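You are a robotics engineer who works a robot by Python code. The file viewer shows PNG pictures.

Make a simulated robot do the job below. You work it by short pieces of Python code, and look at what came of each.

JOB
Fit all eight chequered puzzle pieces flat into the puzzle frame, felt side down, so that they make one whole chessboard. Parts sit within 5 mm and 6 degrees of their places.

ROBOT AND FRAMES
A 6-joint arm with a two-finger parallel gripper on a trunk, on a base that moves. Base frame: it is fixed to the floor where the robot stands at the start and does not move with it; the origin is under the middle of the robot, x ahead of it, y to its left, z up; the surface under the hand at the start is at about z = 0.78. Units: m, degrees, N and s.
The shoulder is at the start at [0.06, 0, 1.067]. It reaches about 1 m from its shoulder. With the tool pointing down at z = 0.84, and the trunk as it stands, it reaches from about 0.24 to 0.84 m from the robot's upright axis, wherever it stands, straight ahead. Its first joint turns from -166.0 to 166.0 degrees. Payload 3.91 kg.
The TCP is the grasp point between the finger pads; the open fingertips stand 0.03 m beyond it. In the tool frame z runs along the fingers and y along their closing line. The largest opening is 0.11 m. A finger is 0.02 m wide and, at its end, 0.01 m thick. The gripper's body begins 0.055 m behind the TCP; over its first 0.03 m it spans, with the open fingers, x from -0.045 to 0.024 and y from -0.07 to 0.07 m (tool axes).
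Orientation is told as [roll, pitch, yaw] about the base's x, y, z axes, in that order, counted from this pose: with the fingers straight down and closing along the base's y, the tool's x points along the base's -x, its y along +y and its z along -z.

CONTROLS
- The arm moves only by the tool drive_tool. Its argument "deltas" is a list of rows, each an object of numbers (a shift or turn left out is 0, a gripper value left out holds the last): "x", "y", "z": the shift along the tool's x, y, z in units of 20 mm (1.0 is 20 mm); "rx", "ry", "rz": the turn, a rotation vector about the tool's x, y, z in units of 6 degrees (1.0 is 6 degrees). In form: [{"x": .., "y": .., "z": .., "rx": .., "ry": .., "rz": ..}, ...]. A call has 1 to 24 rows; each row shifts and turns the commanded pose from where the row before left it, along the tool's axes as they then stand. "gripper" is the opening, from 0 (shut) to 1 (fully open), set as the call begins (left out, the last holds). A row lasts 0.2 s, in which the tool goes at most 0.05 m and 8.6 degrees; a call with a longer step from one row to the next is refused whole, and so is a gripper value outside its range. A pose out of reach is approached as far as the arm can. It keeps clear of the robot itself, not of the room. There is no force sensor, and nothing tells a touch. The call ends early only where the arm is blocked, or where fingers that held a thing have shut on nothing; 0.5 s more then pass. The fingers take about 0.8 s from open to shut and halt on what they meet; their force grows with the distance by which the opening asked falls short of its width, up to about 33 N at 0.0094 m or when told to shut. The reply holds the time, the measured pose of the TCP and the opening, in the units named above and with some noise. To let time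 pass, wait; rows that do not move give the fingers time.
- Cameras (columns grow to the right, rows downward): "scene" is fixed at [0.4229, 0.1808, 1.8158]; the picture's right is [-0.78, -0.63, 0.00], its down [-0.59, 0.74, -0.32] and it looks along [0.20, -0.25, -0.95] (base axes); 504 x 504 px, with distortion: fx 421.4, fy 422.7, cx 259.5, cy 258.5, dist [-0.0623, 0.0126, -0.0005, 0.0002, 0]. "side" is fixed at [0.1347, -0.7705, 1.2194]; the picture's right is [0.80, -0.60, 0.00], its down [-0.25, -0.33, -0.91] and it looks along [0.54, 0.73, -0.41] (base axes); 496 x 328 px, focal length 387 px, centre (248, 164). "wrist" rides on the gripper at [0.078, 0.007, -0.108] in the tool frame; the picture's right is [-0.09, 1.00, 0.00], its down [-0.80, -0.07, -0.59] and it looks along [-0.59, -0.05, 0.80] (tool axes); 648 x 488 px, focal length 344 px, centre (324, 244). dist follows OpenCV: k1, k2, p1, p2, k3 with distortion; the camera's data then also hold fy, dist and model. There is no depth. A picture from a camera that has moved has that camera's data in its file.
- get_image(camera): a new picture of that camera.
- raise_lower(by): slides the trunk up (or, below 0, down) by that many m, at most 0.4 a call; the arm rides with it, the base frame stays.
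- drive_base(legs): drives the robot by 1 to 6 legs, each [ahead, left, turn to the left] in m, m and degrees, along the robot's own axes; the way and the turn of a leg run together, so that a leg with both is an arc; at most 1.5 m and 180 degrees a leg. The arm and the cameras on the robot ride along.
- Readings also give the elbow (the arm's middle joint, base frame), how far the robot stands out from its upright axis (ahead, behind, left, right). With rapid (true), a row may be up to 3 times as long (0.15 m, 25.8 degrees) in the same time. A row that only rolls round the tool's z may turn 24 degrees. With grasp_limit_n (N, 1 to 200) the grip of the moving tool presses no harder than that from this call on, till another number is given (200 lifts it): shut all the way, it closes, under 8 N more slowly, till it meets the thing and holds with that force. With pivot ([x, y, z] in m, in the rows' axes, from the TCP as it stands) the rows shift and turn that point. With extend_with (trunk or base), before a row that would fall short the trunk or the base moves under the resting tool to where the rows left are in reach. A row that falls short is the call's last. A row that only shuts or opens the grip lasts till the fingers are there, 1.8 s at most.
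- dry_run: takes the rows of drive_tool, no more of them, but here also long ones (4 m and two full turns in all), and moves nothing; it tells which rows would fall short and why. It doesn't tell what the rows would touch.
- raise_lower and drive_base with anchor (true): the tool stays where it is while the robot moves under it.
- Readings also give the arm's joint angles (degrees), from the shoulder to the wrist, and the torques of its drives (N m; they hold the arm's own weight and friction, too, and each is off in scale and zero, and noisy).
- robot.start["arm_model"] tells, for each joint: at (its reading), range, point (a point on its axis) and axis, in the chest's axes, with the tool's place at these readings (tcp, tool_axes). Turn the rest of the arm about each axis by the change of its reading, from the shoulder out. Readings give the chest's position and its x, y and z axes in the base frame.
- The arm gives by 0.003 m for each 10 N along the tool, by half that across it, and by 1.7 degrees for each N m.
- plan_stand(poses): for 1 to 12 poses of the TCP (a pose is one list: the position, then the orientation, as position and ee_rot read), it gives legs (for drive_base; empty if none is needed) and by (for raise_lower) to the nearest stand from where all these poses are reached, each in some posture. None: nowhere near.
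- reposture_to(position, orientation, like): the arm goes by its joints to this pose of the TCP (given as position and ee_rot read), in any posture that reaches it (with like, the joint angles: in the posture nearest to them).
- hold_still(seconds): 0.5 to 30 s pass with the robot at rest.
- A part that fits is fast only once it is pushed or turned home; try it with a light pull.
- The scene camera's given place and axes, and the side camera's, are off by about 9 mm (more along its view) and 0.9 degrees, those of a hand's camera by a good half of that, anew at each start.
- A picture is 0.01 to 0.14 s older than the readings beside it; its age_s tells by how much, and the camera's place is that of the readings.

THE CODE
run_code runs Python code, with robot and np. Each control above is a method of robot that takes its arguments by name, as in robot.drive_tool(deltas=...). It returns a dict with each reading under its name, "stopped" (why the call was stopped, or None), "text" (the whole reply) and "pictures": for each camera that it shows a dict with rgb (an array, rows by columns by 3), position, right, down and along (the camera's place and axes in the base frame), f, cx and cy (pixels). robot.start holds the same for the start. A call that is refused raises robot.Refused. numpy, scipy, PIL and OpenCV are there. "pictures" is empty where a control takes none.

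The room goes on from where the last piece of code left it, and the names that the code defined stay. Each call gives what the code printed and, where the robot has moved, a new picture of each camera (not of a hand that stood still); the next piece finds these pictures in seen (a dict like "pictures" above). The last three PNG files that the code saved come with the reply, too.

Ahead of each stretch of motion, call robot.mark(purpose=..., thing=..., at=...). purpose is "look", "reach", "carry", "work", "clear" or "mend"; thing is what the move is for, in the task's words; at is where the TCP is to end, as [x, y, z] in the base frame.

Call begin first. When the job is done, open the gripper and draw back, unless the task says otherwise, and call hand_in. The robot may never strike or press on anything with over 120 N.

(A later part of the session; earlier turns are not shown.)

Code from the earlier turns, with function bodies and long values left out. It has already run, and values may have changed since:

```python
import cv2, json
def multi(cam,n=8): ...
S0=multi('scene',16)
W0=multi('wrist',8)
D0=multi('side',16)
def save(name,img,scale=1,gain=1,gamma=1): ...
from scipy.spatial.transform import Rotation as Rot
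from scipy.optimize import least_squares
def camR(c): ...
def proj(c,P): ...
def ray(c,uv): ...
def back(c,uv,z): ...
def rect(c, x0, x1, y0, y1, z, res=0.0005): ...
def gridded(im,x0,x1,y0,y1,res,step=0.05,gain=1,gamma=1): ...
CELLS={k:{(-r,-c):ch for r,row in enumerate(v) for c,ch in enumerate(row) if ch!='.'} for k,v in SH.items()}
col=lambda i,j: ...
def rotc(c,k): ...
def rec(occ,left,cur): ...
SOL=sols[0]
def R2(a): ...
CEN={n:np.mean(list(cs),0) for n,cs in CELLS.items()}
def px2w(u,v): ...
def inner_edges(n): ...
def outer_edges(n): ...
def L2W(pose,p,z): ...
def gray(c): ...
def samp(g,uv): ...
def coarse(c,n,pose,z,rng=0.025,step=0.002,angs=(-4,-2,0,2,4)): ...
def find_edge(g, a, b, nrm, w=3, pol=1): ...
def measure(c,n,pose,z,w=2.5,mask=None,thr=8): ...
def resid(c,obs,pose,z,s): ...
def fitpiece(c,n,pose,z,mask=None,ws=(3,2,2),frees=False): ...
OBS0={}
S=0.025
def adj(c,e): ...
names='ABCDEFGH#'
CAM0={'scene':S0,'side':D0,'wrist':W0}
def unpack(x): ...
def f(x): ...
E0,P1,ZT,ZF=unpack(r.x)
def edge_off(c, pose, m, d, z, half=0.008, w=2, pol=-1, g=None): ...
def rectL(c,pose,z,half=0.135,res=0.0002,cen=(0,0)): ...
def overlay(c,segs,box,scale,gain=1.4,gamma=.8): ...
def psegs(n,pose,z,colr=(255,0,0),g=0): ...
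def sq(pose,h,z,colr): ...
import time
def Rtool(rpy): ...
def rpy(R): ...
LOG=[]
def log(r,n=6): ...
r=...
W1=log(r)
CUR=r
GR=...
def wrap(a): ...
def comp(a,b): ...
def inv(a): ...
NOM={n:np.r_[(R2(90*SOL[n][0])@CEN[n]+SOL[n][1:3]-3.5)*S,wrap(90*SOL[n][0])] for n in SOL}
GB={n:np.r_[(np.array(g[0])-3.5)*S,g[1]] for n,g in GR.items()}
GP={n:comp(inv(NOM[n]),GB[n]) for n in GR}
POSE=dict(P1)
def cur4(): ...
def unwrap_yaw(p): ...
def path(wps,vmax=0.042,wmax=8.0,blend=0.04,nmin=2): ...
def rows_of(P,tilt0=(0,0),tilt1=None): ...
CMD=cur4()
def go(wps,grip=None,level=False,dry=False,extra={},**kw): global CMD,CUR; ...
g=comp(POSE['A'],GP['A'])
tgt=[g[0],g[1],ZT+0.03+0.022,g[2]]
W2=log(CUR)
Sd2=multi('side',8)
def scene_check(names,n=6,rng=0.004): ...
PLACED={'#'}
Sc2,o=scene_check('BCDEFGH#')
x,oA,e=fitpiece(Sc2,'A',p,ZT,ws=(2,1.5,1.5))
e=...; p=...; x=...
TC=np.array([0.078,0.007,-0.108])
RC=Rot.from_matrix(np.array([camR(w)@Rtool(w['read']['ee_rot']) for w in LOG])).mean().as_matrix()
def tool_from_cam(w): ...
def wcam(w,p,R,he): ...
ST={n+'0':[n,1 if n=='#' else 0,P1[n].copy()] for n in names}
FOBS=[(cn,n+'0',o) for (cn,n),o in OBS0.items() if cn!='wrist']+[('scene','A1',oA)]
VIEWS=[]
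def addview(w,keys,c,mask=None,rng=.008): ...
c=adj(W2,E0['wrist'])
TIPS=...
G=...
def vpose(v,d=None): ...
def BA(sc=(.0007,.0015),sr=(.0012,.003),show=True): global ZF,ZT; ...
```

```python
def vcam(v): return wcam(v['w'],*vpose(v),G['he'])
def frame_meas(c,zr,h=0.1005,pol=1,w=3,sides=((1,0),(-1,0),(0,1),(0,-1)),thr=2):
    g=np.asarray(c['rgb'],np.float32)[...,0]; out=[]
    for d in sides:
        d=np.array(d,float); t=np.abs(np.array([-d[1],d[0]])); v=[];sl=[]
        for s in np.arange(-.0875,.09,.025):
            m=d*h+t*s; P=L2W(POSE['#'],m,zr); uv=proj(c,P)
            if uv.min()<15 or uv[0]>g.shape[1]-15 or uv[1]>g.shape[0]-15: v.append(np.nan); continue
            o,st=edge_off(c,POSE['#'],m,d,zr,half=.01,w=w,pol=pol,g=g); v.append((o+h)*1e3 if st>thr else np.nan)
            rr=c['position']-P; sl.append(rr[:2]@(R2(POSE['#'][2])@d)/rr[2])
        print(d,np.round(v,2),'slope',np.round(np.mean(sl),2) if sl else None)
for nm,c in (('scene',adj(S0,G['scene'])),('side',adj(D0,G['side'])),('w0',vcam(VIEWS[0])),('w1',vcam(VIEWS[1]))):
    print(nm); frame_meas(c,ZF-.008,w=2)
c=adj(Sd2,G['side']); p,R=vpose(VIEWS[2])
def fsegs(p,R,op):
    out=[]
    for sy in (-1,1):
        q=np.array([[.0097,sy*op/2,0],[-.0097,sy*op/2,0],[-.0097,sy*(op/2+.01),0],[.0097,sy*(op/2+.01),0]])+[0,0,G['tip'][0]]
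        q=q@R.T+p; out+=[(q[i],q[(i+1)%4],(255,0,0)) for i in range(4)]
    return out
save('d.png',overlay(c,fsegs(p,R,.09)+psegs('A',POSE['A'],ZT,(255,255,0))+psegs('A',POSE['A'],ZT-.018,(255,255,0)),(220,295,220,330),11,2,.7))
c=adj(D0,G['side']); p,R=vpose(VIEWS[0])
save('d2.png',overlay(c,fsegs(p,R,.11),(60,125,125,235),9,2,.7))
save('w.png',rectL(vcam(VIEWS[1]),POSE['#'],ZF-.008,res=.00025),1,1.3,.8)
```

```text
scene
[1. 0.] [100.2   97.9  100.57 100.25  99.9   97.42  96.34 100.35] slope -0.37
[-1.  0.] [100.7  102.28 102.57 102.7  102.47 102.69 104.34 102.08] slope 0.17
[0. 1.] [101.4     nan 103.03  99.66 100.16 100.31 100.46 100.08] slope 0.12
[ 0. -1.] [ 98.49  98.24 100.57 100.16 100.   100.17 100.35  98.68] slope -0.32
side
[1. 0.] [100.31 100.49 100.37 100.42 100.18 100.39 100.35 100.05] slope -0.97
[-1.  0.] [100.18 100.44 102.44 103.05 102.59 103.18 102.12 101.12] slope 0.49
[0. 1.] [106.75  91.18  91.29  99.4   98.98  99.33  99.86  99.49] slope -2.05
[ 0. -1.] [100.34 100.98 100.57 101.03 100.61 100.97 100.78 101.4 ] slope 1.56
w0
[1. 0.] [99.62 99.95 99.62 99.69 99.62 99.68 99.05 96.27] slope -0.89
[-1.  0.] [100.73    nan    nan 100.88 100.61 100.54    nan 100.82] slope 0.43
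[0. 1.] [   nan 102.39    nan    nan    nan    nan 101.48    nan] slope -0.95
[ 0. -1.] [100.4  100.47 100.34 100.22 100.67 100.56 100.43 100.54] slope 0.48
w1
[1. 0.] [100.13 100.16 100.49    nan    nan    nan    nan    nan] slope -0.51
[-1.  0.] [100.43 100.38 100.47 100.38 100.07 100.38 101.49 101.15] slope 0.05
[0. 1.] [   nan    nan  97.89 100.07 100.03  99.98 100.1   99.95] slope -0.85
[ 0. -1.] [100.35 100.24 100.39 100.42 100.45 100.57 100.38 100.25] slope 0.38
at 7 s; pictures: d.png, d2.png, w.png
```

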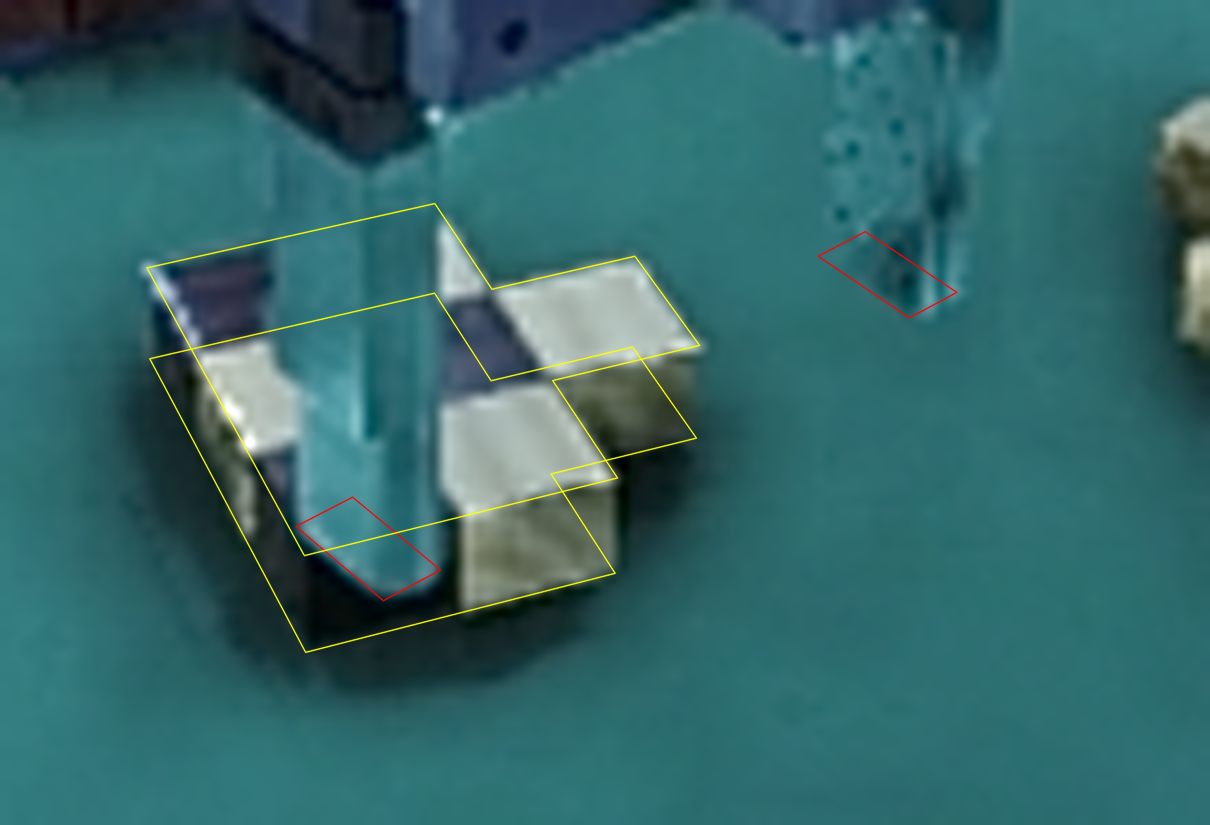

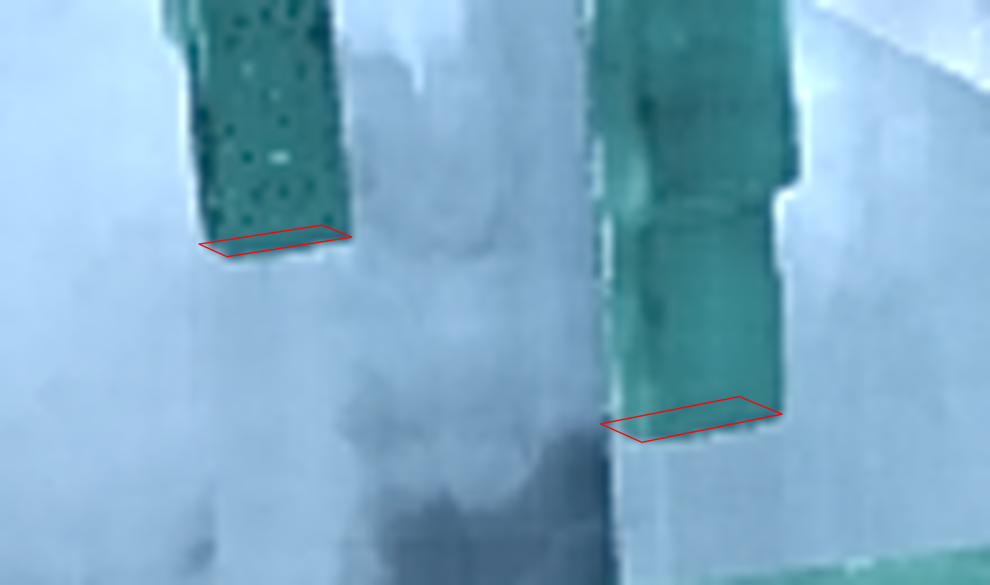

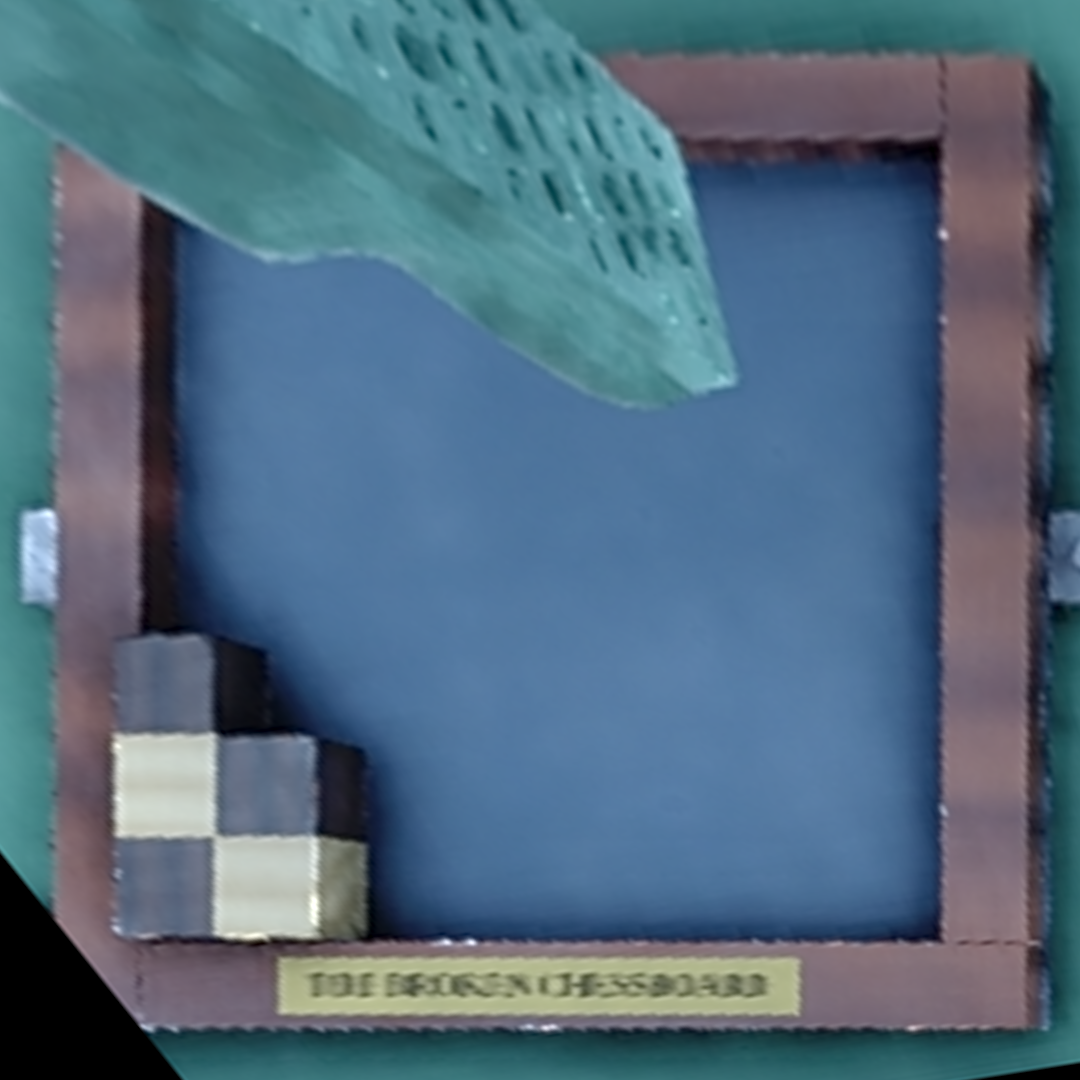

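```python
PH=0.018
def hullmask(m,uv): cv2.fillConvexPoly(m,cv2.convexHull(np.clip(np.round(uv),-5000,5000).astype(np.int32)),1)
def handmask(op):
    c=wcam(W0,np.zeros(3),np.eye(3),G['he']); m=np.zeros((488,648),np.uint8); zt=G['tip'][0]
    for sy in (-1,1):
        for th,z1,hw in ((.011,zt,.0105),(.019,zt-.022,.012)):
            hullmask(m,proj(c,np.array([[x,sy*(op/2+y),z] for x in (-hw,hw) for y in (0,th) for z in (-.05,z1)])))
    cv2.fillPoly(m,[np.array([[0,405],[68,322],[612,285],[648,320],[648,488],[0,488]])],1)
    return m
def prismmask(m,c,n,pose,z):
    for cc in CELLS[n]:
        q=(np.array(cc)-CEN[n]+np.array([[.5,.5],[.5,-.5],[-.5,.5],[-.5,-.5]]))*S
        hullmask(m,proj(c,np.r_[L2W(pose,q,z),L2W(pose,q,z-PH)]))
def dil(m,k=6): return cv2.dilate(m,np.ones((2*k+1,2*k+1),np.uint8))
KEY={n:n+'0' for n in names}; KEY['A']='A1'
def look(held=None,skip='',n=6,ba=True,show=False):
    # picture from where the hand stands; find the hand's pose from the resting pieces
    global TRUE
    w=log(CUR,n); v={'w':w,'obs':[],'d':np.zeros(6)}; m=handmask(CUR['grip_width'])
    if held:
        p,R=vpose(v); t=np.r_[p[:2],rpy(R)[2]]; prismmask(m,vcam(v),held,comp(t,inv(HOLD[held][:3])),p[2]-HOLD[held][3])
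    m=dil(m); v['mask']=m
    for ww in (8,4,2):
        c=vcam(v); ob=[]
        for nn in names:
            if nn==held or nn in skip: continue
            k=KEY[nn]; z=G['z'][ST[k][1]]
            if (L2W(ST[k][2],(np.mean(list(CELLS[nn]),0)-CEN[nn])*S,z)-c['position'])@c['along']<.08: continue
            o=measure(c,nn,ST[k][2],z,ww,m)
            if o is not None and len(o[0])>=2: ob.append((k,o))
        if not ob: break
        fn=lambda d:np.concatenate([(resid(wcam(w,*vpose(v,d),G['he']),o,ST[k][2],G['z'][ST[k][1]],S)-G['he'][6])/.1 for k,o in ob]+[d[:3]/.001,d[3:]/.002])
        v['d']=least_squares(fn,v['d'],x_scale=1e-3,loss='soft_l1',f_scale=3).x
    v['obs']=ob; c=vcam(v)
    print('seen',[(k,len(o[0]),round(float(np.sqrt(np.mean((resid(c,o,ST[k][2],G['z'][ST[k][1]],S)-G['he'][6])**2))),2)) for k,o in ob])
    VIEWS.append(v)
    if ba: BA(show=show)
    p,R=vpose(v); TRUE=np.r_[p,rpy(R)[2]]
    print('true',p,np.round(rpy(R),2),'true-cmd',np.round((p-CMD[:3])*1e3,2),round(wrap(TRUE[3]-CMD[3]),2),'true-read',np.round((p-CUR['position'])*1e3,2),'true-cam',np.round(v['d'][:3]*1e3,2))
    return v
def gotrue(wps,**kw):
    off=cur4()-TRUE; off[3]=wrap(off[3]); return go([np.array(w)+off for w in wps],**kw)
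def grasp_pose(n,depth):
    g=comp(POSE[n],GP[n]); return np.array([g[0],g[1],ZT+G['tip'][0]-depth,g[2]])
def grasp_err(n):
    e=comp(inv(comp(POSE[n],GP[n])),TRUE[[0,1,3]]); print('hand vs grasp: along pad, closing (mm), yaw',np.round(e*[1e3,1e3,1],2),'depth',round((ZT+G['tip'][0]-TRUE[2])*1e3,2))
NAME={'A':'first puzzle piece (short T)','G':'second puzzle piece (six-square S)','E':'third puzzle piece (long L)','H':'fourth puzzle piece (cross)','F':'fifth puzzle piece (long T)','D':'sixth puzzle piece (P shape)','C':'seventh puzzle piece (notched square)','B':'last puzzle piece (stepped)'}
def mark(pu,n,t): robot.mark(purpose=pu,thing=NAME.get(n,n),at=[round(float(x),4) for x in t[:3]])
up=lambda t,h:np.array(t)+[0,0,h,0]
p,R=vpose(VIEWS[-1]); TRUE=np.r_[p,rpy(R)[2]]
t=grasp_pose('A',.0058); mark('reach','A',t)
gotrue([up(t,.03),t],blend=.015,vmax=.03)
v=look(show=True); grasp_err('A')
```

```text
5 rows; aim [   0.4804   -0.3398    0.8239 -106.5539] cmd [   0.482    -0.3404    0.8236 -106.8971] read [0.4812, -0.3391, 0.8237] [-0.3, -0.1, -106.7] 0.09 tq [0.64, -20.63, 1.87, -2.52, -0.34, -0.05, 0.15] chest [0.1708, -0.0016, 1.067]
seen [('A1', 16, 0.05)]
rms 0.6098573928738494 touch z 0.829321715434371 0.0008832947206734346
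he [-0.0037 -0.0034  0.0017  0.0091  0.0009 -0.0115 -0.2203] [0.0005 0.0003 0.0028 0.0013 0.0017 0.0018 0.0101]
z [0.8029 0.8091] [0.0028 0.0028]
tip [0.0264 0.0007 0.0097] [0.0028 0.0003 0.0001]
true-camplace [-0.33  0.55  0.33] [ 0.07 -0.03 -0.01] true-read [ 0.12  0.08 -0.49] true [ 0.3427 -0.3485  1.127 ] [ 0.02 -0.01 -0.06]
true-camplace [ 0.47 -0.14  0.19] [-0.01  0.01 -0.  ] true-read [-1.52 -0.68 -0.12] true [ 0.512  -0.349   1.1274] [ 0.06  0.01 -0.06]
true-camplace [ 0.57  0.72 -0.72] [0.03 0.08 0.  ] true-read [-1.15 -0.17 -0.33] true [ 0.4722 -0.3934  0.8553] [  0.11   0.31 -88.79]
true-camplace [ 0.17 -0.58  0.29] [-0.01  0.01  0.06] true-read [-0.07 -0.48  0.65] true [ 0.4811 -0.3396  0.8244] [  -0.2    -0.12 -106.81]
true [ 0.4811 -0.3396  0.8244] [  -0.2    -0.12 -106.81] true-cmd [-0.84  0.84  0.72] 0.09 true-read [-0.07 -0.48  0.65] true-cam [ 0.17 -0.58  0.29]
hand vs grasp: along pad, closing (mm), yaw [-0.98  1.61 -0.16] depth 4.97
at 9 s; pictures: scene, wrist, side
```

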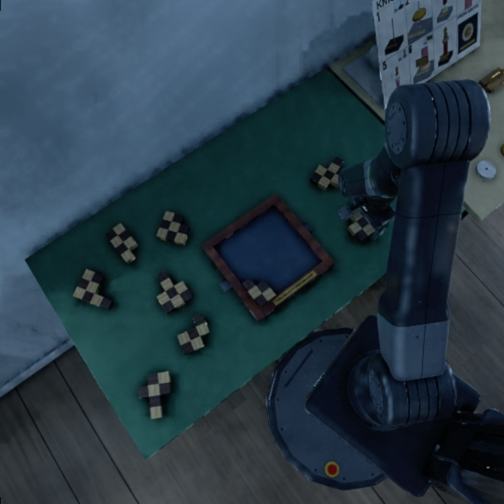

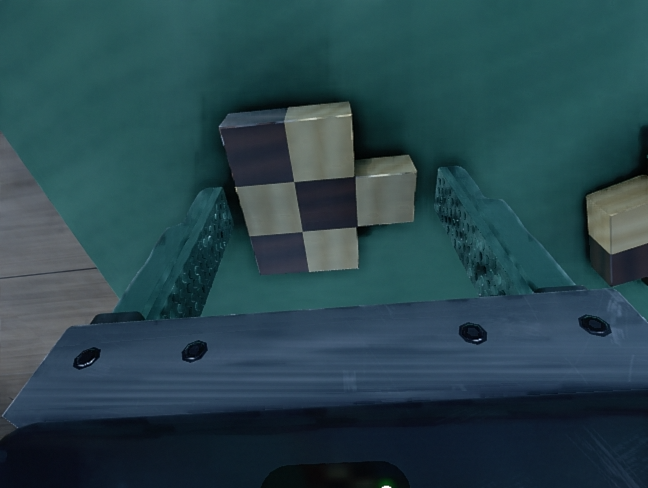

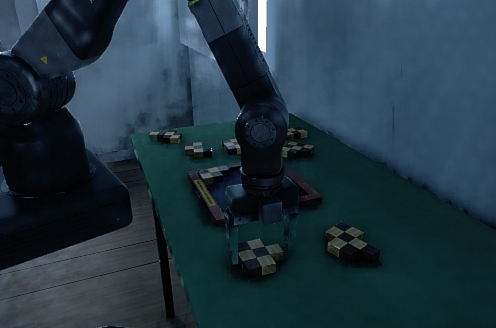

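```python
c=vcam(v)
for m,d,ch in outer_edges('A'):
    rr=c['position']-L2W(POSE['A'],m*S,ZT); sl=rr[:2]@(R2(POSE['A'][2])@d)/rr[2]
    if ch=='L': print(m,d,round(sl,2),np.array(edge_off(c,POSE['A'],m*S,d,ZT,w=4))*[1e3,1], np.array(edge_off(c,POSE['A'],m*S,d,ZT-.017,w=4))*[1e3,1] if sl>0 else '')
t=grasp_pose('A',.006); mark('reach','A',t)
gotrue([t],grip=0,nmin=1)
print(CUR['text'])
```

```text
[1.7857 0.    ] [1. 0.] -0.25 [-0.5262 28.7488] 
[1.2857 0.5   ] [0. 1.] 0.49 [-0.0713 20.4105] [-0.2957 32.347 ]
[ 1.2857 -0.5   ] [ 0. -1.] -0.69 [-0.5274 33.915 ] 
[0.7857 1.    ] [1. 0.] -0.05 [-0.209  50.5117] 
[0.2857 1.5   ] [0. 1.] 0.3 [-0.166  17.0251] [-0.2497 40.8295]
[ 0.7857 -1.    ] [1. 0.] -0.05 [-0.3546 40.0509] 
[ 0.2857 -1.5   ] [ 0. -1.] -0.89 [-0.6648 35.5534] 
[-1.2143  0.    ] [-1.  0.] -0.34 [-0.6163 39.0152] 
1 rows; aim [   0.4794   -0.3396    0.8227 -106.5353] cmd [   0.4801   -0.3409    0.8226 -106.7324] read [0.4801, -0.3397, 0.8232] [-0.4, 0.0, -106.7] 0.0733 tq [0.62, -20.13, 1.95, -1.95, -0.5, -0.01, 0.22] chest [0.1708, -0.0015, 1.0671]
time: 9.7
position: [0.4801, -0.3397, 0.8232]
ee_rot: [-0.4, 0.0, -106.7]
grip_width: 0.0733
joint angles: [44.6, 51.4, 0.0, 103.0, -0.4, 25.8, 62.4]
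joint torques: [0.62, -20.13, 1.95, -1.95, -0.5, -0.01, 0.22]
elbow: [0.4473, -0.2146, 1.3764]
joints allow a turn about the tool's z of: [110.0, -230.0]
trunk travel left (down, up): [-0.482, 0.058]
robot x, y, heading: [0.1718, 0.0023, -0.2]
stands out: [0.416, 0.28, 0.28, 0.39]
chest position: [0.1708, -0.0015, 1.0671]
chest axes: [[1.0, 0.0, -0.0006], [0.0, 1.0, 0.0012], [0.0006, -0.0012, 1.0]]
at 10 s; pictures: scene, wrist, side
```

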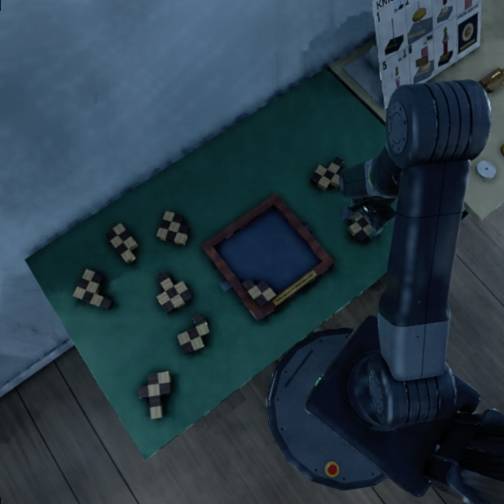

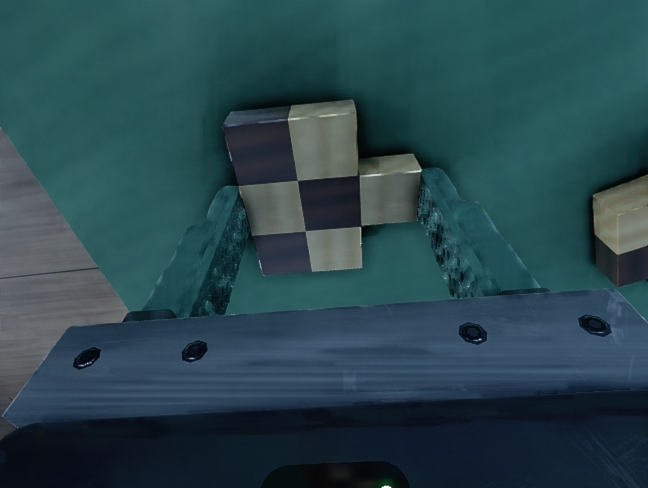

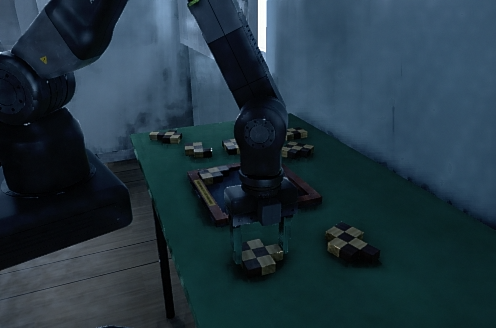

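```python
HOLD={}
def held_fit(w,n,op=None):
    op=w['read']['grip_width'] if op is None else op
    h=HOLD.get(n,np.r_[GP[n],G['tip'][0]-.006,0,0]); x=np.r_[inv(h[:3]),h[3:]]; m=dil(handmask(op),3); gray(w)
    cam=lambda x:wcam(w,np.zeros(3),Rtool([x[4],x[5],0]),G['he'])
    for ww in (9,4,2):
        o=measure(cam(x),n,x[:3],-x[3],ww,m)
        r=least_squares(lambda x:np.r_[(resid(cam(x),o,x[:3],-x[3],S)-G['he'][6])/.07,x[4:]/.5],x,x_scale=[1e-3,1e-3,1,1e-3,1,1],loss='soft_l1',f_scale=3); x=r.x
    HOLD[n]=np.r_[inv(x[:3]),x[3:]]
    print('held',n,'vs plan',np.round(comp(inv(GP[n]),HOLD[n][:3])*[1e3,1e3,1],2),'depth',round((G['tip'][0]-x[3])*1e3,2),'tool tilt vs piece',np.round(x[4:],2),len(o[0]),round(float(np.std(r.fun))*.07,3))
    return x
def held_world(v,n):
    # pose of the held piece's underside in the base frame
    h=HOLD[n]; x=inv(h[:3]); p,R=vpose(v); M=R@Rtool([h[4],h[5],0]).T
    c=p+M@np.r_[x[:2],-h[3]-PH]; ax=M@np.r_[R2(x[2])[:,0],0]
    return np.r_[c[:2],np.degrees(np.arctan2(ax[1],ax[0]))],c[2],M[:2,2]
def report(v,n):
    q,zb,tl=held_world(v,n); b=comp(inv(POSE['#']),q); e=np.r_[(b[:2]-NOM[n][:2])*1e3,wrap(b[2]-NOM[n][2])]
    print('>>',n,'off its place (i,j mm, deg)',np.round(e,2),'underside above floor',round((zb-(ZF-PH))*1e3,2),'tilt',np.round(np.degrees(R2(-POSE['#'][2])@tl),2))
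    return e,zb-(ZF-PH)
def place_pose(n,off=(0,0,0),h=0):
    g=comp(comp(POSE['#'],NOM[n]+np.array(off)*[1e-3,1e-3,1]),HOLD[n][:3]); return np.array([g[0],g[1],ZF+HOLD[n][3]+h,g[2]])
w=log(CUR); held_fit(w,'A')
t=place_pose('A',(2,-2,0),.021); mark('carry','A',t)
TRUE=cur4()+[0,-.0005,.0006,0]
a=TRUE.copy(); a[2]=t[2]+.018
gotrue([a,up(t,.018),t],blend=.02,vmax=.035)
v=look('A'); held_fit(v['w'],'A'); report(v,'A')
frame_meas(vcam(v),ZF-.008,w=4)
```

```text
held A vs plan [-0.06 -0.   -0.1 ] depth 6.1 tool tilt vs piece [-0.16 -0.17] 15 0.052
11 rows; aim [   0.5665   -0.092     0.8498 -104.6986] cmd [   0.5665   -0.0932    0.8492 -104.731 ] read [0.5647, -0.0917, 0.8509] [0.2, -0.1, -104.8] 0.0733 tq [0.66, -17.94, 2.19, -1.26, -0.34, 0.01, 0.17] chest [0.1706, -0.0009, 1.0679]
seen [('#0', 6, 0.04)]
true [ 0.5643 -0.0912  0.8501] [   0.22   -0.04 -104.96] true-cmd [-2.21  2.06  0.9 ] -0.23 true-read [-0.4   0.55 -0.82] true-cam [ 0.34 -0.97  0.28]
held A vs plan [-0.02  0.01 -0.18] depth 6.17 tool tilt vs piece [-0.17 -0.16] 15 0.041
>> A off its place (i,j mm, deg) [ 0.28 -1.55 -0.28] underside above floor 20.71 tilt [-0.39 -0.11]
[1. 0.] [99.   99.17 99.27   nan   nan   nan   nan   nan] slope -1.03
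[-1.  0.] [101.16 100.94    nan    nan    nan    nan    nan    nan] slope -0.27
[0. 1.] [nan nan nan nan nan nan nan nan] slope None
[ 0. -1.] [   nan  98.08    nan    nan 100.73 103.05 103.39  96.89] slope -1.2
at 12 s; pictures: scene, wrist, side
```

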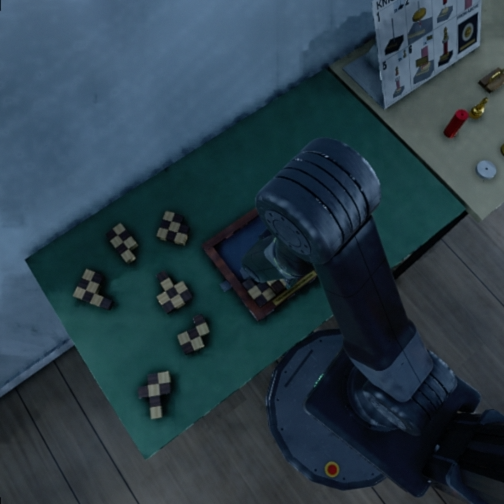

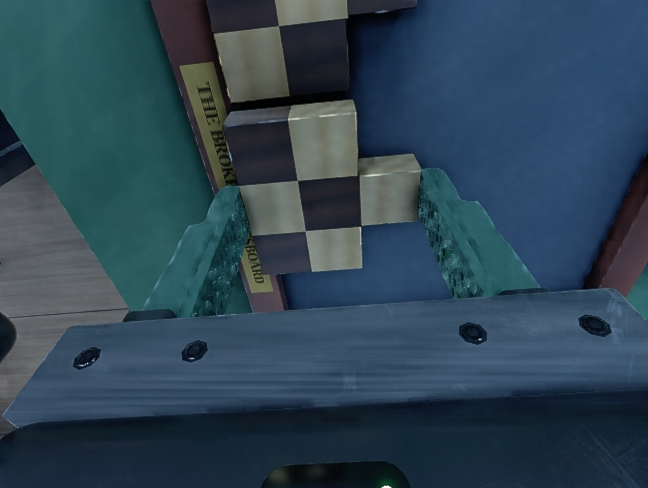

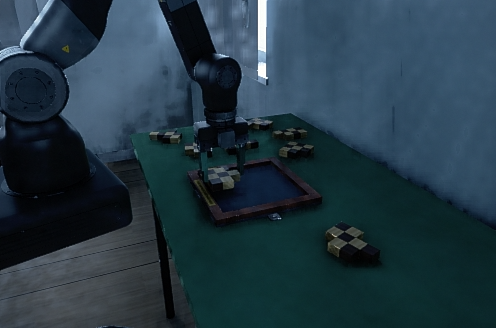

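```python
# frame lines: 0 inner silhouette,1 inner facing,2 outer silhouette,3..6 label edges; last = rim depth under piece tops
G['fr']=np.array([.1004,.1004,.1214,-.1043,.1185,.0658,.0652,.008])
FR0=G['fr'].copy()
def frame_obs(c,mask,w):
    Hh,Ww=c['rgb'].shape[:2]; gr=np.asarray(c['rgb'],np.float32)[...,0]; z=ZF-G['fr'][-1]; out=[]; cand=[]
    for d in ((1,0),(-1,0),(0,1),(0,-1)):
        d=np.array(d,float); t=np.abs(d[::-1])
        for s in np.arange(-.0875,.09,.025):
            sl=(c['position'][:2]-L2W(POSE['#'],d*.1+t*s,z)[:2])@(R2(POSE['#'][2])@d)
            if abs(sl)>.012: cand.append((0 if sl>0 else 1,t*s,d,1,.009))
    for s in np.arange(-.05,.051,.025):
        cand+= [(3,np.array([0,s]),np.array([1.,0]),-1,.009),(4,np.array([0,s]),np.array([-1.,0]),-1,.009)]
    cand+=[(5,np.array([-.1114,0]),np.array([0,1.]),-1,.004),(6,np.array([-.1114,0]),np.array([0,-1.]),-1,.004)]
    for ty,m0,d,pol,hl in cand:
        m=m0+d*G['fr'][ty]; t=np.abs(d[::-1])
        a,b,e=proj(c,L2W(POSE['#'],np.array([m-t*hl,m+t*hl,m-t*hl+d*.002]),z))
        if (L2W(POSE['#'],m,z)-c['position'])@c['along']<.05: continue
        if min(a.min(),b.min())<7 or max(a[0],b[0])>Ww-8 or max(a[1],b[1])>Hh-8: continue
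        if any(mask[int(q[1]),int(q[0])] for q in np.linspace(a,b,5)): continue
        p,st=find_edge(gr,a,b,e-a,w,pol)
        if p is not None and st>4: out.append((ty,m0,d,p))
    return [np.array(x) for x in zip(*out)] if out else None
def fresid(c,o,pose,zf,fr,bias):
    ty,m0,d,p=o; m=(m0+d*fr[ty][:,None])/S
    return (resid(c,(m,d,p,0),pose,zf-fr[-1],S)-bias*.7*np.where(ty<2,1,-1))/np.where(ty==1,.4,np.where(ty==0,.25,.15))
import inspect
def BA(sc=(.0007,.0015),sr=(.0009,.003),show=True):
    global ZT,ZF
    blocks=[('G',k,len(v)) for k,v in G.items()]+[('S',k,3) for k in ST]+[('V',i,6) for i in range(len(VIEWS))]
    idx={};o=0
    for t,k,l in blocks: idx[t,k]=slice(o,o+l); o+=l
    x0=np.concatenate(list(G.values())+[s[2] for s in ST.values()]+[v['d'] for v in VIEWS])
    terms=[]
    for cn,k,ob in FOBS:
        terms.append(((('G',cn),('S',k),('G','z')),lambda e,p,z,cn=cn,k=k,ob=ob:(resid(adj(CAM0[cn],e),ob,p,z[ST[k][1]],S)-e[6])/(.2 if cn=='side' else .1)))
    for cn in ('scene','side'): terms.append(((('G',cn),),lambda e:e[:6]/[.007,.007,.01,.012,.012,.012]))
    terms.append(((('G','he'),),lambda e:e[:6]/[.004,.004,.005,.008,.008,.008]))
    terms.append(((('G','fr'),),lambda e:(e-FR0)/.002))
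    terms.append(((('G','tip'),),lambda t:(t-[.0264,0,.01])/[.0001,.0007,.001]))
    terms.append(((('G','he'),('G','tip')),lambda he,t:(proj(wcam(W0,np.zeros(3),np.eye(3),he),np.array([[sx*t[2],sy*(op/2+t[1]),t[0]] for op,sy,sx,uv in TIPS]))-np.array([q[3] for q in TIPS])).ravel()/0.8))
    for i,v in enumerate(VIEWS):
        for k,ob in v['obs']:
            terms.append(((('V',i),('G','he'),('S',k),('G','z')),lambda d,he,p,z,v=v,k=k,ob=ob:(resid(wcam(v['w'],*vpose(v,d),he),ob,p,z[ST[k][1]],S)-he[6])/.1))
        if v.get('fo') is not None:
            terms.append(((('V',i),('G','he'),('S','#0'),('G','z'),('G','fr')),lambda d,he,p,z,fr,v=v:fresid(wcam(v['w'],*vpose(v,d),he),v['fo'],p,z[1],fr,he[6])))
        def pr(d,v=v):
            p,R=vpose(v,d); rd=v['w']['read']
            return np.r_[d[:3]/sc[0],d[3:]/sc[1],(p-rd['position'])/sr[0],Rot.from_matrix(R@Rtool(rd['ee_rot']).T).as_rotvec()/sr[1]]
        terms.append(((('V',i),),pr))
    x=x0.copy()
    for it in range(4):
        H=np.eye(len(x))*1e-6; b=np.zeros(len(x)); cost=0;m=0
        for k in ST: H[idx['S',k],idx['S',k]]+=np.diag([1e4,1e4,.01])
        for ks,fn in terms:
            a=[x[idx[k]].copy() for k in ks]; r0=fn(*a); J=[];ii=[]
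            for ai,k in zip(a,ks):
                for j in range(len(ai)):
                    ai[j]+=1e-6; J.append((fn(*a)-r0)/1e-6); ai[j]-=1e-6; ii.append(idx[k].start+j)
            J=np.array(J).T; wt=1/(1+(r0/3)**2) if it>1 else 1/np.sqrt(1+(r0/3)**2)
            H[np.ix_(ii,ii)]+=J.T@(J*wt[:,None]); b[ii]+=J.T@(r0*wt); cost+=r0@r0; m+=len(r0)
        x-=np.linalg.solve(H,b)
    Cv=np.linalg.inv(H); sd=np.sqrt(np.diag(Cv))
    for k in G: G[k]=x[idx['G',k]].copy()
    for k in ST: ST[k][2]=x[idx['S',k]].copy()
    for i,v in enumerate(VIEWS): v['d']=x[idx['V',i]].copy()
    ZT,ZF=G['z']
    for n,k in KEY.items(): POSE[n]=ST[k][2].copy()
    if show:
        print('rms',np.sqrt(cost/m))
        for k in ('he','z','tip','fr'): print(k,np.round(G[k]*1e3,2),np.round(sd[idx['G',k]]*1e3,2))
def fullmask(v,held=None):
    m=np.zeros((488,648),np.uint8)
    for n in PLACED:
        if n!=held: prismmask(m,vcam(v),n,POSE[n],ZF)
    return dil(m,6)|v['mask']
def look(held=None,skip='',n=6,ba=True,show=False):
    global TRUE
    w=log(CUR,n); gray(w); v={'w':w,'obs':[],'d':np.zeros(6)}; m=handmask(CUR['grip_width'])
    if held:
        x=held_fit(w,held); prismmask(m,wcam(w,np.zeros(3),Rtool([x[4],x[5],0]),G['he']),held,x[:3],-x[3])
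    m=dil(m); v['mask']=m
    for ww in (8,4,2):
        c=vcam(v); ob=[]
        for nn in names:
            if nn==held or nn in skip: continue
            k=KEY[nn]; z=G['z'][ST[k][1]]
            if (L2W(ST[k][2],(np.mean(list(CELLS[nn]),0)-CEN[nn])*S,z)-c['position'])@c['along']<.08: continue
            o=measure(c,nn,ST[k][2],z,max(ww,4),m)
            if o is not None and len(o[0])>=2: ob.append((k,o))
        fo=frame_obs(c,fullmask(v,held),ww) if ww<8 else None
        fn=lambda d:np.concatenate([(resid(wcam(w,*vpose(v,d),G['he']),o,ST[k][2],G['z'][ST[k][1]],S)-G['he'][6])/.1 for k,o in ob]+[d[:3]/.001,d[3:]/.002]+([] if fo is None else [fresid(wcam(w,*vpose(v,d),G['he']),fo,POSE['#'],ZF,G['fr'],G['he'][6])]))
        v['d']=least_squares(fn,v['d'],x_scale=1e-3,loss='soft_l1',f_scale=3).x
    v['obs']=ob; v['fo']=fo
    VIEWS.append(v)
    if ba: BA(show=show)
    c=vcam(v)
    print('seen',[(k,len(o[0]),round(float(np.sqrt(np.mean((resid(c,o,ST[k][2],G['z'][ST[k][1]],S)-G['he'][6])**2))),2)) for k,o in ob],'frame',None if fo is None else (len(fo[0]),np.round(np.std(fresid(c,fo,POSE['#'],ZF,G['fr'],G['he'][6])),2)))
    p,R=vpose(v); TRUE=np.r_[p,rpy(R)[2]]
    print('true',p,np.round(rpy(R),2),'true-cmd',np.round((p-CMD[:3])*1e3,2),round(wrap(TRUE[3]-CMD[3]),2),'true-read',np.round((p-CUR['position'])*1e3,2),'true-cam',np.round(v['d'][:3]*1e3,2))
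    return v
for vv in (VIEWS[0],VIEWS[1],VIEWS[-1]):
    if 'mask' not in vv: vv['mask']=dil(handmask(.11))
    vv['fo']=frame_obs(vcam(vv),fullmask(vv),2.5)
t0=time.time(); BA(); print(time.time()-t0); report(v,'A'); print(v['fo'][0],fresid(vcam(v),v['fo'],POSE['#'],ZF,G['fr'],G['he'][6]))
p,R=vpose(v); TRUE=np.r_[p,rpy(R)[2]]
def aim(v,n,off,h):
    # TCP pose that brings the held piece to off (mm, mm, deg from its place), h mm above the floor
    q,zb,tl=held_world(v,n); want=comp(POSE['#'],NOM[n]+np.array(off)*[1e-3,1e-3,1])
    g=comp(want,comp(inv(q),TRUE[[0,1,3]])); return np.array([g[0],g[1],TRUE[2]+ZF-PH+h*1e-3-zb,g[2]])
t=aim(v,'A',(1.8,-1.6,0),4); mark('carry','A',t)
gotrue([aim(v,'A',(1.8,-1.6,0),15),t],vmax=.01)
v=look('A'); report(v,'A')
```

```text
rms 0.5993947458685517
he [  -3.78   -3.52    1.82    8.98   -0.32  -10.67 -218.51] [ 0.44  0.24  0.69  1.17  1.27  1.42 10.08]
z [802.77 808.93] [0.78 0.81]
tip [26.4   0.67  9.69] [0.1  0.28 0.15]
fr [ 100.63  100.    121.4  -104.59  118.46   65.09   64.61    7.82] [0.13 0.32 2.   0.12 0.08 0.06 0.19 0.22]
0.3520805835723877
>> A off its place (i,j mm, deg) [ 0.36 -1.45 -0.25] underside above floor 21.22 tilt [-0.45 -0.09]
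[1 1 4 4 5 6] [-0.3224 -0.1861  0.736  -0.0985 -0.0959 -0.1323]
4 rows; aim [   0.5661   -0.0922    0.8337 -104.5465] cmd [   0.5679   -0.0937    0.832  -104.4775] read [0.5662, -0.0925, 0.8327] [0.1, 0.1, -104.3] 0.0733 tq [0.52, -18.09, 1.71, -1.31, -0.33, 0.01, 0.18] chest [0.1708, -0.0009, 1.0679]
held A vs plan [-0.1   0.01 -0.18] depth 6.04 tool tilt vs piece [-0.17 -0.16] 15 0.041
seen [('#0', 5, 0.06)] frame (3, np.float64(0.34))
true [ 0.5659 -0.0927  0.8318] [   0.13   -0.07 -104.43] true-cmd [-1.98  0.95 -0.18] 0.05 true-read [-0.31 -0.24 -0.93] true-cam [-0.74 -0.05  0.93]
>> A off its place (i,j mm, deg) [ 1.71 -2.56  0.3 ] underside above floor 2.71 tilt [-0.3 -0.1]
at 14 s; pictures: scene, wrist, side
```

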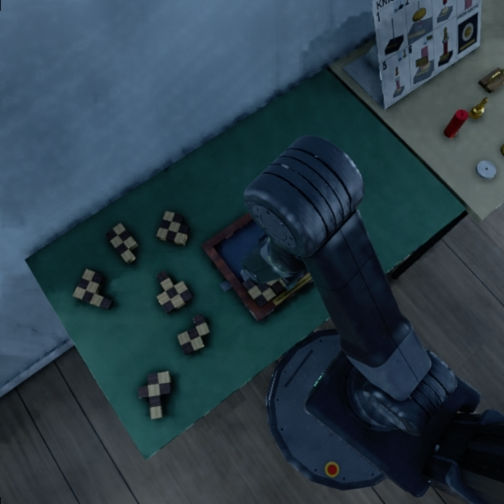

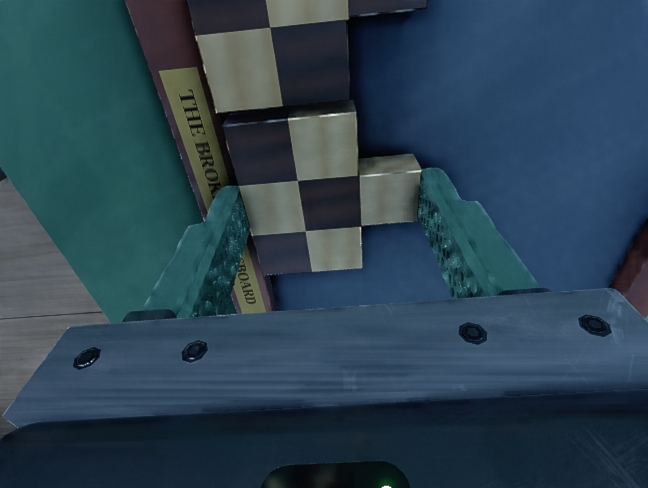

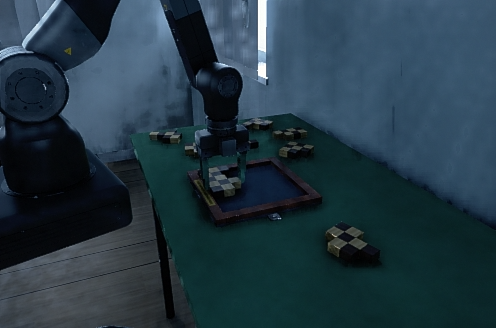

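```python
t=aim(v,'A',(-.9,-.7,0),-.2); mark('carry','A',t)
gotrue([aim(v,'A',(-.9,-.7,0),1.5),t],vmax=.004)
v=look('A'); report(v,'A')
```

```text
3 rows; aim [   0.5641   -0.0901    0.8298 -104.5982] cmd [   0.5658   -0.0913    0.829  -104.7756] read [0.5646, -0.0905, 0.8294] [0.0, 0.0, -104.8] 0.0733 tq [0.59, -18.18, 2.2, -0.86, -0.13, 0.29, 0.23] chest [0.1708, -0.0009, 1.0679]
held A vs plan [-0.2   0.   -0.13] depth 5.86 tool tilt vs piece [-0.17 -0.16] 15 0.04
seen [('#0', 5, 0.06)] frame (2, np.float64(0.02))
true [ 0.5637 -0.0906  0.829 ] [   0.03   -0.04 -104.91] true-cmd [-2.09  0.65 -0.02] -0.14 true-read [-0.88 -0.13 -0.37] true-cam [ 0.27 -0.47 -0.13]
>> A off its place (i,j mm, deg) [-1.02 -1.17 -0.24] underside above floor -0.2 tilt [-0.2  -0.11]
at 15 s; pictures: scene, wrist, side
```

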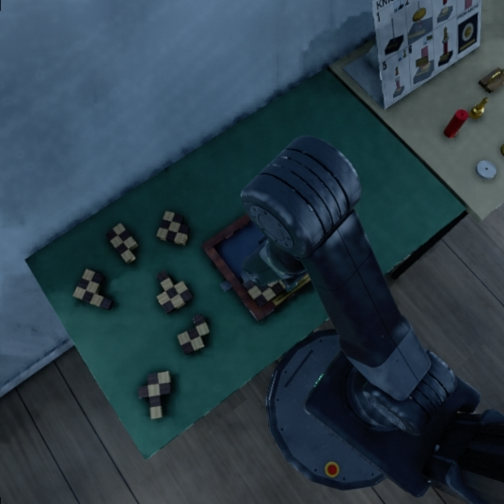

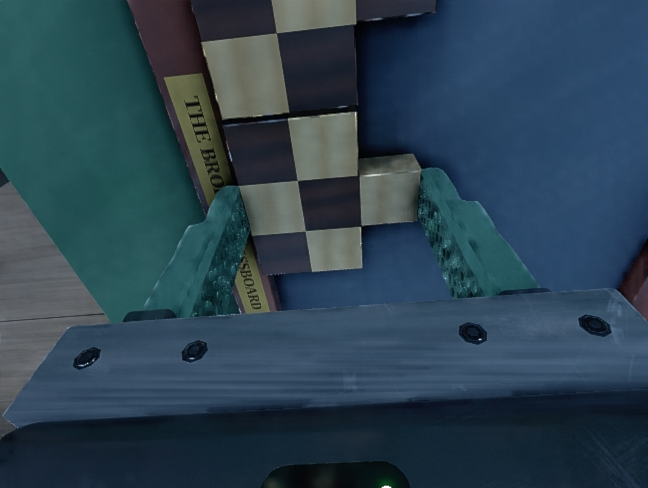

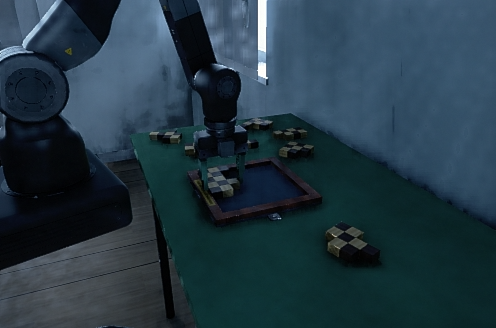

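```python
def release(v,n,extra=.010):
    global CUR
    q,zb,tl=held_world(v,n); k=n+'p%d'%len(ST); ST[k]=[n,1,q.copy()]; KEY[n]=k; POSE[n]=q.copy(); PLACED.add(n)
    mark('clear',n,up(TRUE,.03))
    CUR=robot.drive_tool(deltas=[{'z':0}],gripper=float((CUR['grip_width']+extra)/.11)); print(CUR['position'],CUR['grip_width'],CUR['stopped'])
def reach(n,op,hover=.012,zt=.875):
    t=grasp_pose(n,-hover); mark('reach',n,t)
    a=TRUE.copy(); a[2]=zt; b=t.copy(); b[2]=zt
    gotrue([a,b,t],grip=op,blend=.025)
release(v,'A'); reach('G',.084)
Sc,o=scene_check('ABCDEFGH#')
v=look(); grasp_err('G')
```

```text
[0.5652, -0.0904, 0.8299] 0.0834 None
25 rows; aim [ 0.63    0.1631  0.8418 63.2712] cmd [ 0.6307  0.1622  0.841  63.2956] read [0.6296, 0.1633, 0.8409] [0.4, -0.1, 63.1] 0.0834 tq [0.47, -20.99, 1.92, -2.76, -0.45, -0.01, 0.21] chest [0.1701, 0.0009, 1.0676]
A [  0.5553  -0.0836 -14.5092] moved mm/deg [-1.64  5.34  0.27] 16 0.04
B [ 0.6299 -0.4011  5.3116] moved mm/deg [-0.7   5.19  0.13] 18 0.05
C [ 0.8579 -0.0153 22.9288] moved mm/deg [-2.21  6.03  0.25] 20 0.05
D [  0.9378   0.0956 -11.2026] moved mm/deg [-2.55  6.46  0.3 ] 16 0.03
E [ 0.9067  0.236  18.3902] moved mm/deg [-3.09  6.42  0.3 ] 18 0.06
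F [  0.7425   0.1147 -18.7928] moved mm/deg [-2.59  5.63 -0.35] 10 0.05
G [  0.6286   0.1572 -24.434 ] moved mm/deg [-5.17  2.57  2.41] 1 0.0
H [  0.6148   0.3134 -42.334 ] moved mm/deg [-3.65  5.26  0.27] 14 0.05
# [  0.6216  -0.1128 -13.7228] moved mm/deg [-0.84  4.89  0.82] 6 0.04
seen [('F0', 16, 0.05), ('G0', 12, 0.06)] frame None
true [0.6295 0.1628 0.8412] [ 0.34  0.08 62.94] true-cmd [-1.2   0.63  0.24] -0.36 true-read [-0.15 -0.48  0.29] true-cam [-0.06 -0.18  0.35]
hand vs grasp: along pad, closing (mm), yaw [ 0.04 -0.8  -0.2 ] depth -12.0
at 22 s; pictures: scene, wrist, side
```

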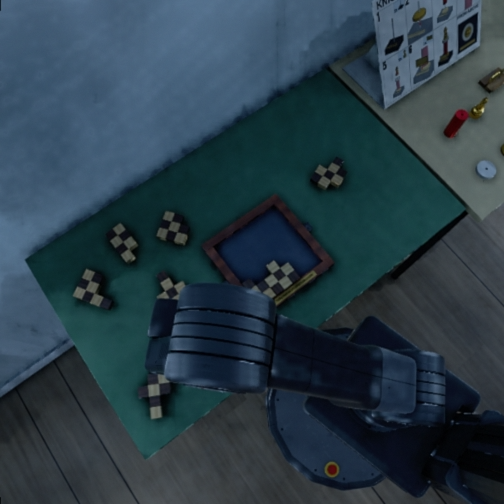

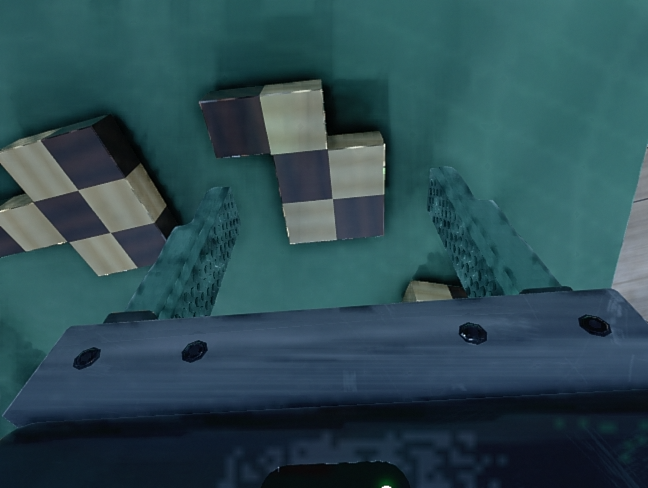

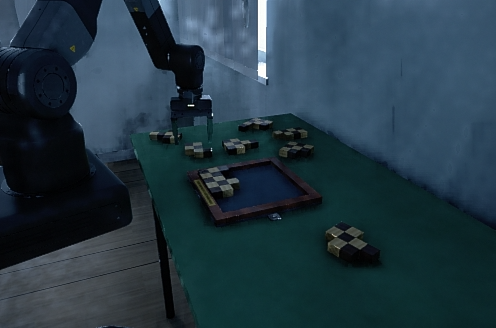

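```python
def scene_check(names,n=6,rng=0.004):
    c=adj(multi('scene',n),G['scene']); out={}
    for k in names:
        z=ZF if k in PLACED else ZT
        try:
            p=coarse(c,k,POSE[k],z,rng=rng,angs=(0,)); x,o,e=fitpiece(c,k,p,z,ws=(2,1.5,1.5)); out[k]=(x[:3],o)
            print(k,'scene diff mm/deg',np.round((x[:3]-POSE[k])*[1e3,1e3,1],2),'%d/%d'%(len(o[0]),2*len(inner_edges(k))),round(e,2))
        except Exception as ex: print(k,'not seen')
    return c,out
def board():
    for n in sorted(PLACED-{'#'}):
        b=comp(inv(POSE['#']),POSE[n]); print('  placed',n,np.round(np.r_[(b[:2]-NOM[n][:2])*1e3,wrap(b[2]-NOM[n][2])],2))
Sc,o=scene_check('ABCDEH'); FOBS.append(('scene',KEY['A'],o['A'][1])); board()
def grip(n,depth):
    global CUR,TRUE
    t=grasp_pose(n,depth); mark('reach',n,t); off=TRUE-cur4()
    gotrue([t],grip=GR[n][2]*S+.012,vmax=.02)
    CUR=robot.drive_tool(deltas=[{'z':0}],gripper=0); print(CUR['position'],CUR['grip_width'],CUR['stopped'])
    TRUE=cur4()+off; HOLD[n]=np.r_[GP[n],G['tip'][0]-depth,0,0]; w=log(CUR); held_fit(w,n)
    assert abs(CUR['grip_width']-(GR[n][2]*S-.0017))<.002
def carry(n,off,h=.0215,lift=.016):
    t=place_pose(n,off,h); mark('carry',n,t); a=TRUE.copy(); a[2]=t[2]+lift
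    gotrue([a,up(t,lift),t],blend=.02,vmax=.038)
    v=look(n); report(v,n); board(); return v
grip('G',.006)
v=carry('G',(2,-.6,0))
```

```text
A scene diff mm/deg [0.46 0.78 0.02] 16/16 0.04
B scene diff mm/deg [ 0.03  0.03 -0.09] 18/18 0.05
C scene diff mm/deg [-0.03 -0.05 -0.  ] 20/20 0.05
D scene diff mm/deg [ 0.01 -0.    0.05] 16/16 0.03
E scene diff mm/deg [0.03 0.01 0.06] 18/18 0.06
H scene diff mm/deg [-0.01  0.03  0.01] 14/14 0.05
  placed A [-1.   -1.42 -0.23]
3 rows; aim [ 0.6289  0.1636  0.8229 63.3033] cmd [ 0.6299  0.1625  0.8229 63.4989] read [0.6296, 0.1636, 0.8223] [0.2, -0.3, 63.7] 0.0623 tq [0.22, -21.2, 1.63, -2.71, -0.42, 0.01, 0.23] chest [0.1701, 0.0009, 1.0676]
[0.6279, 0.1626, 0.8226] 0.0483 None
held G vs plan [-0.22 -0.24  0.12] depth 5.78 tool tilt vs piece [ 0.43 -0.06] 11 0.026
13 rows; aim [  0.6357  -0.0437   0.8508 -14.2607] cmd [  0.6378  -0.0438   0.8511 -14.2618] read [0.6375, -0.0424, 0.8515] [0.0, -0.2, -14.5] 0.0483 tq [0.02, -18.83, 2.13, -3.2, -0.49, 0.07, 0.21] chest [0.1719, -0.0009, 1.0675]
held G vs plan [-0.25 -0.12  0.05] depth 5.71 tool tilt vs piece [ 0.13 -0.07] 11 0.032
seen [('Ap10', 12, 0.06), ('F0', 6, 0.05), ('#0', 5, 0.02)] frame (2, np.float64(0.63))
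true [ 0.6362 -0.0428  0.8517] [  0.07  -0.19 -14.55] true-cmd [-1.58  1.    0.55] -0.29 true-read [-1.32 -0.4   0.16] true-cam [-0.4  -0.34 -0.42]
>> G off its place (i,j mm, deg) [ 2.17  0.61 -0.03] underside above floor 21.92 tilt [-0.12  0.05]
  placed A [-0.89 -0.63 -0.11]
at 28 s; pictures: scene, wrist, side
```

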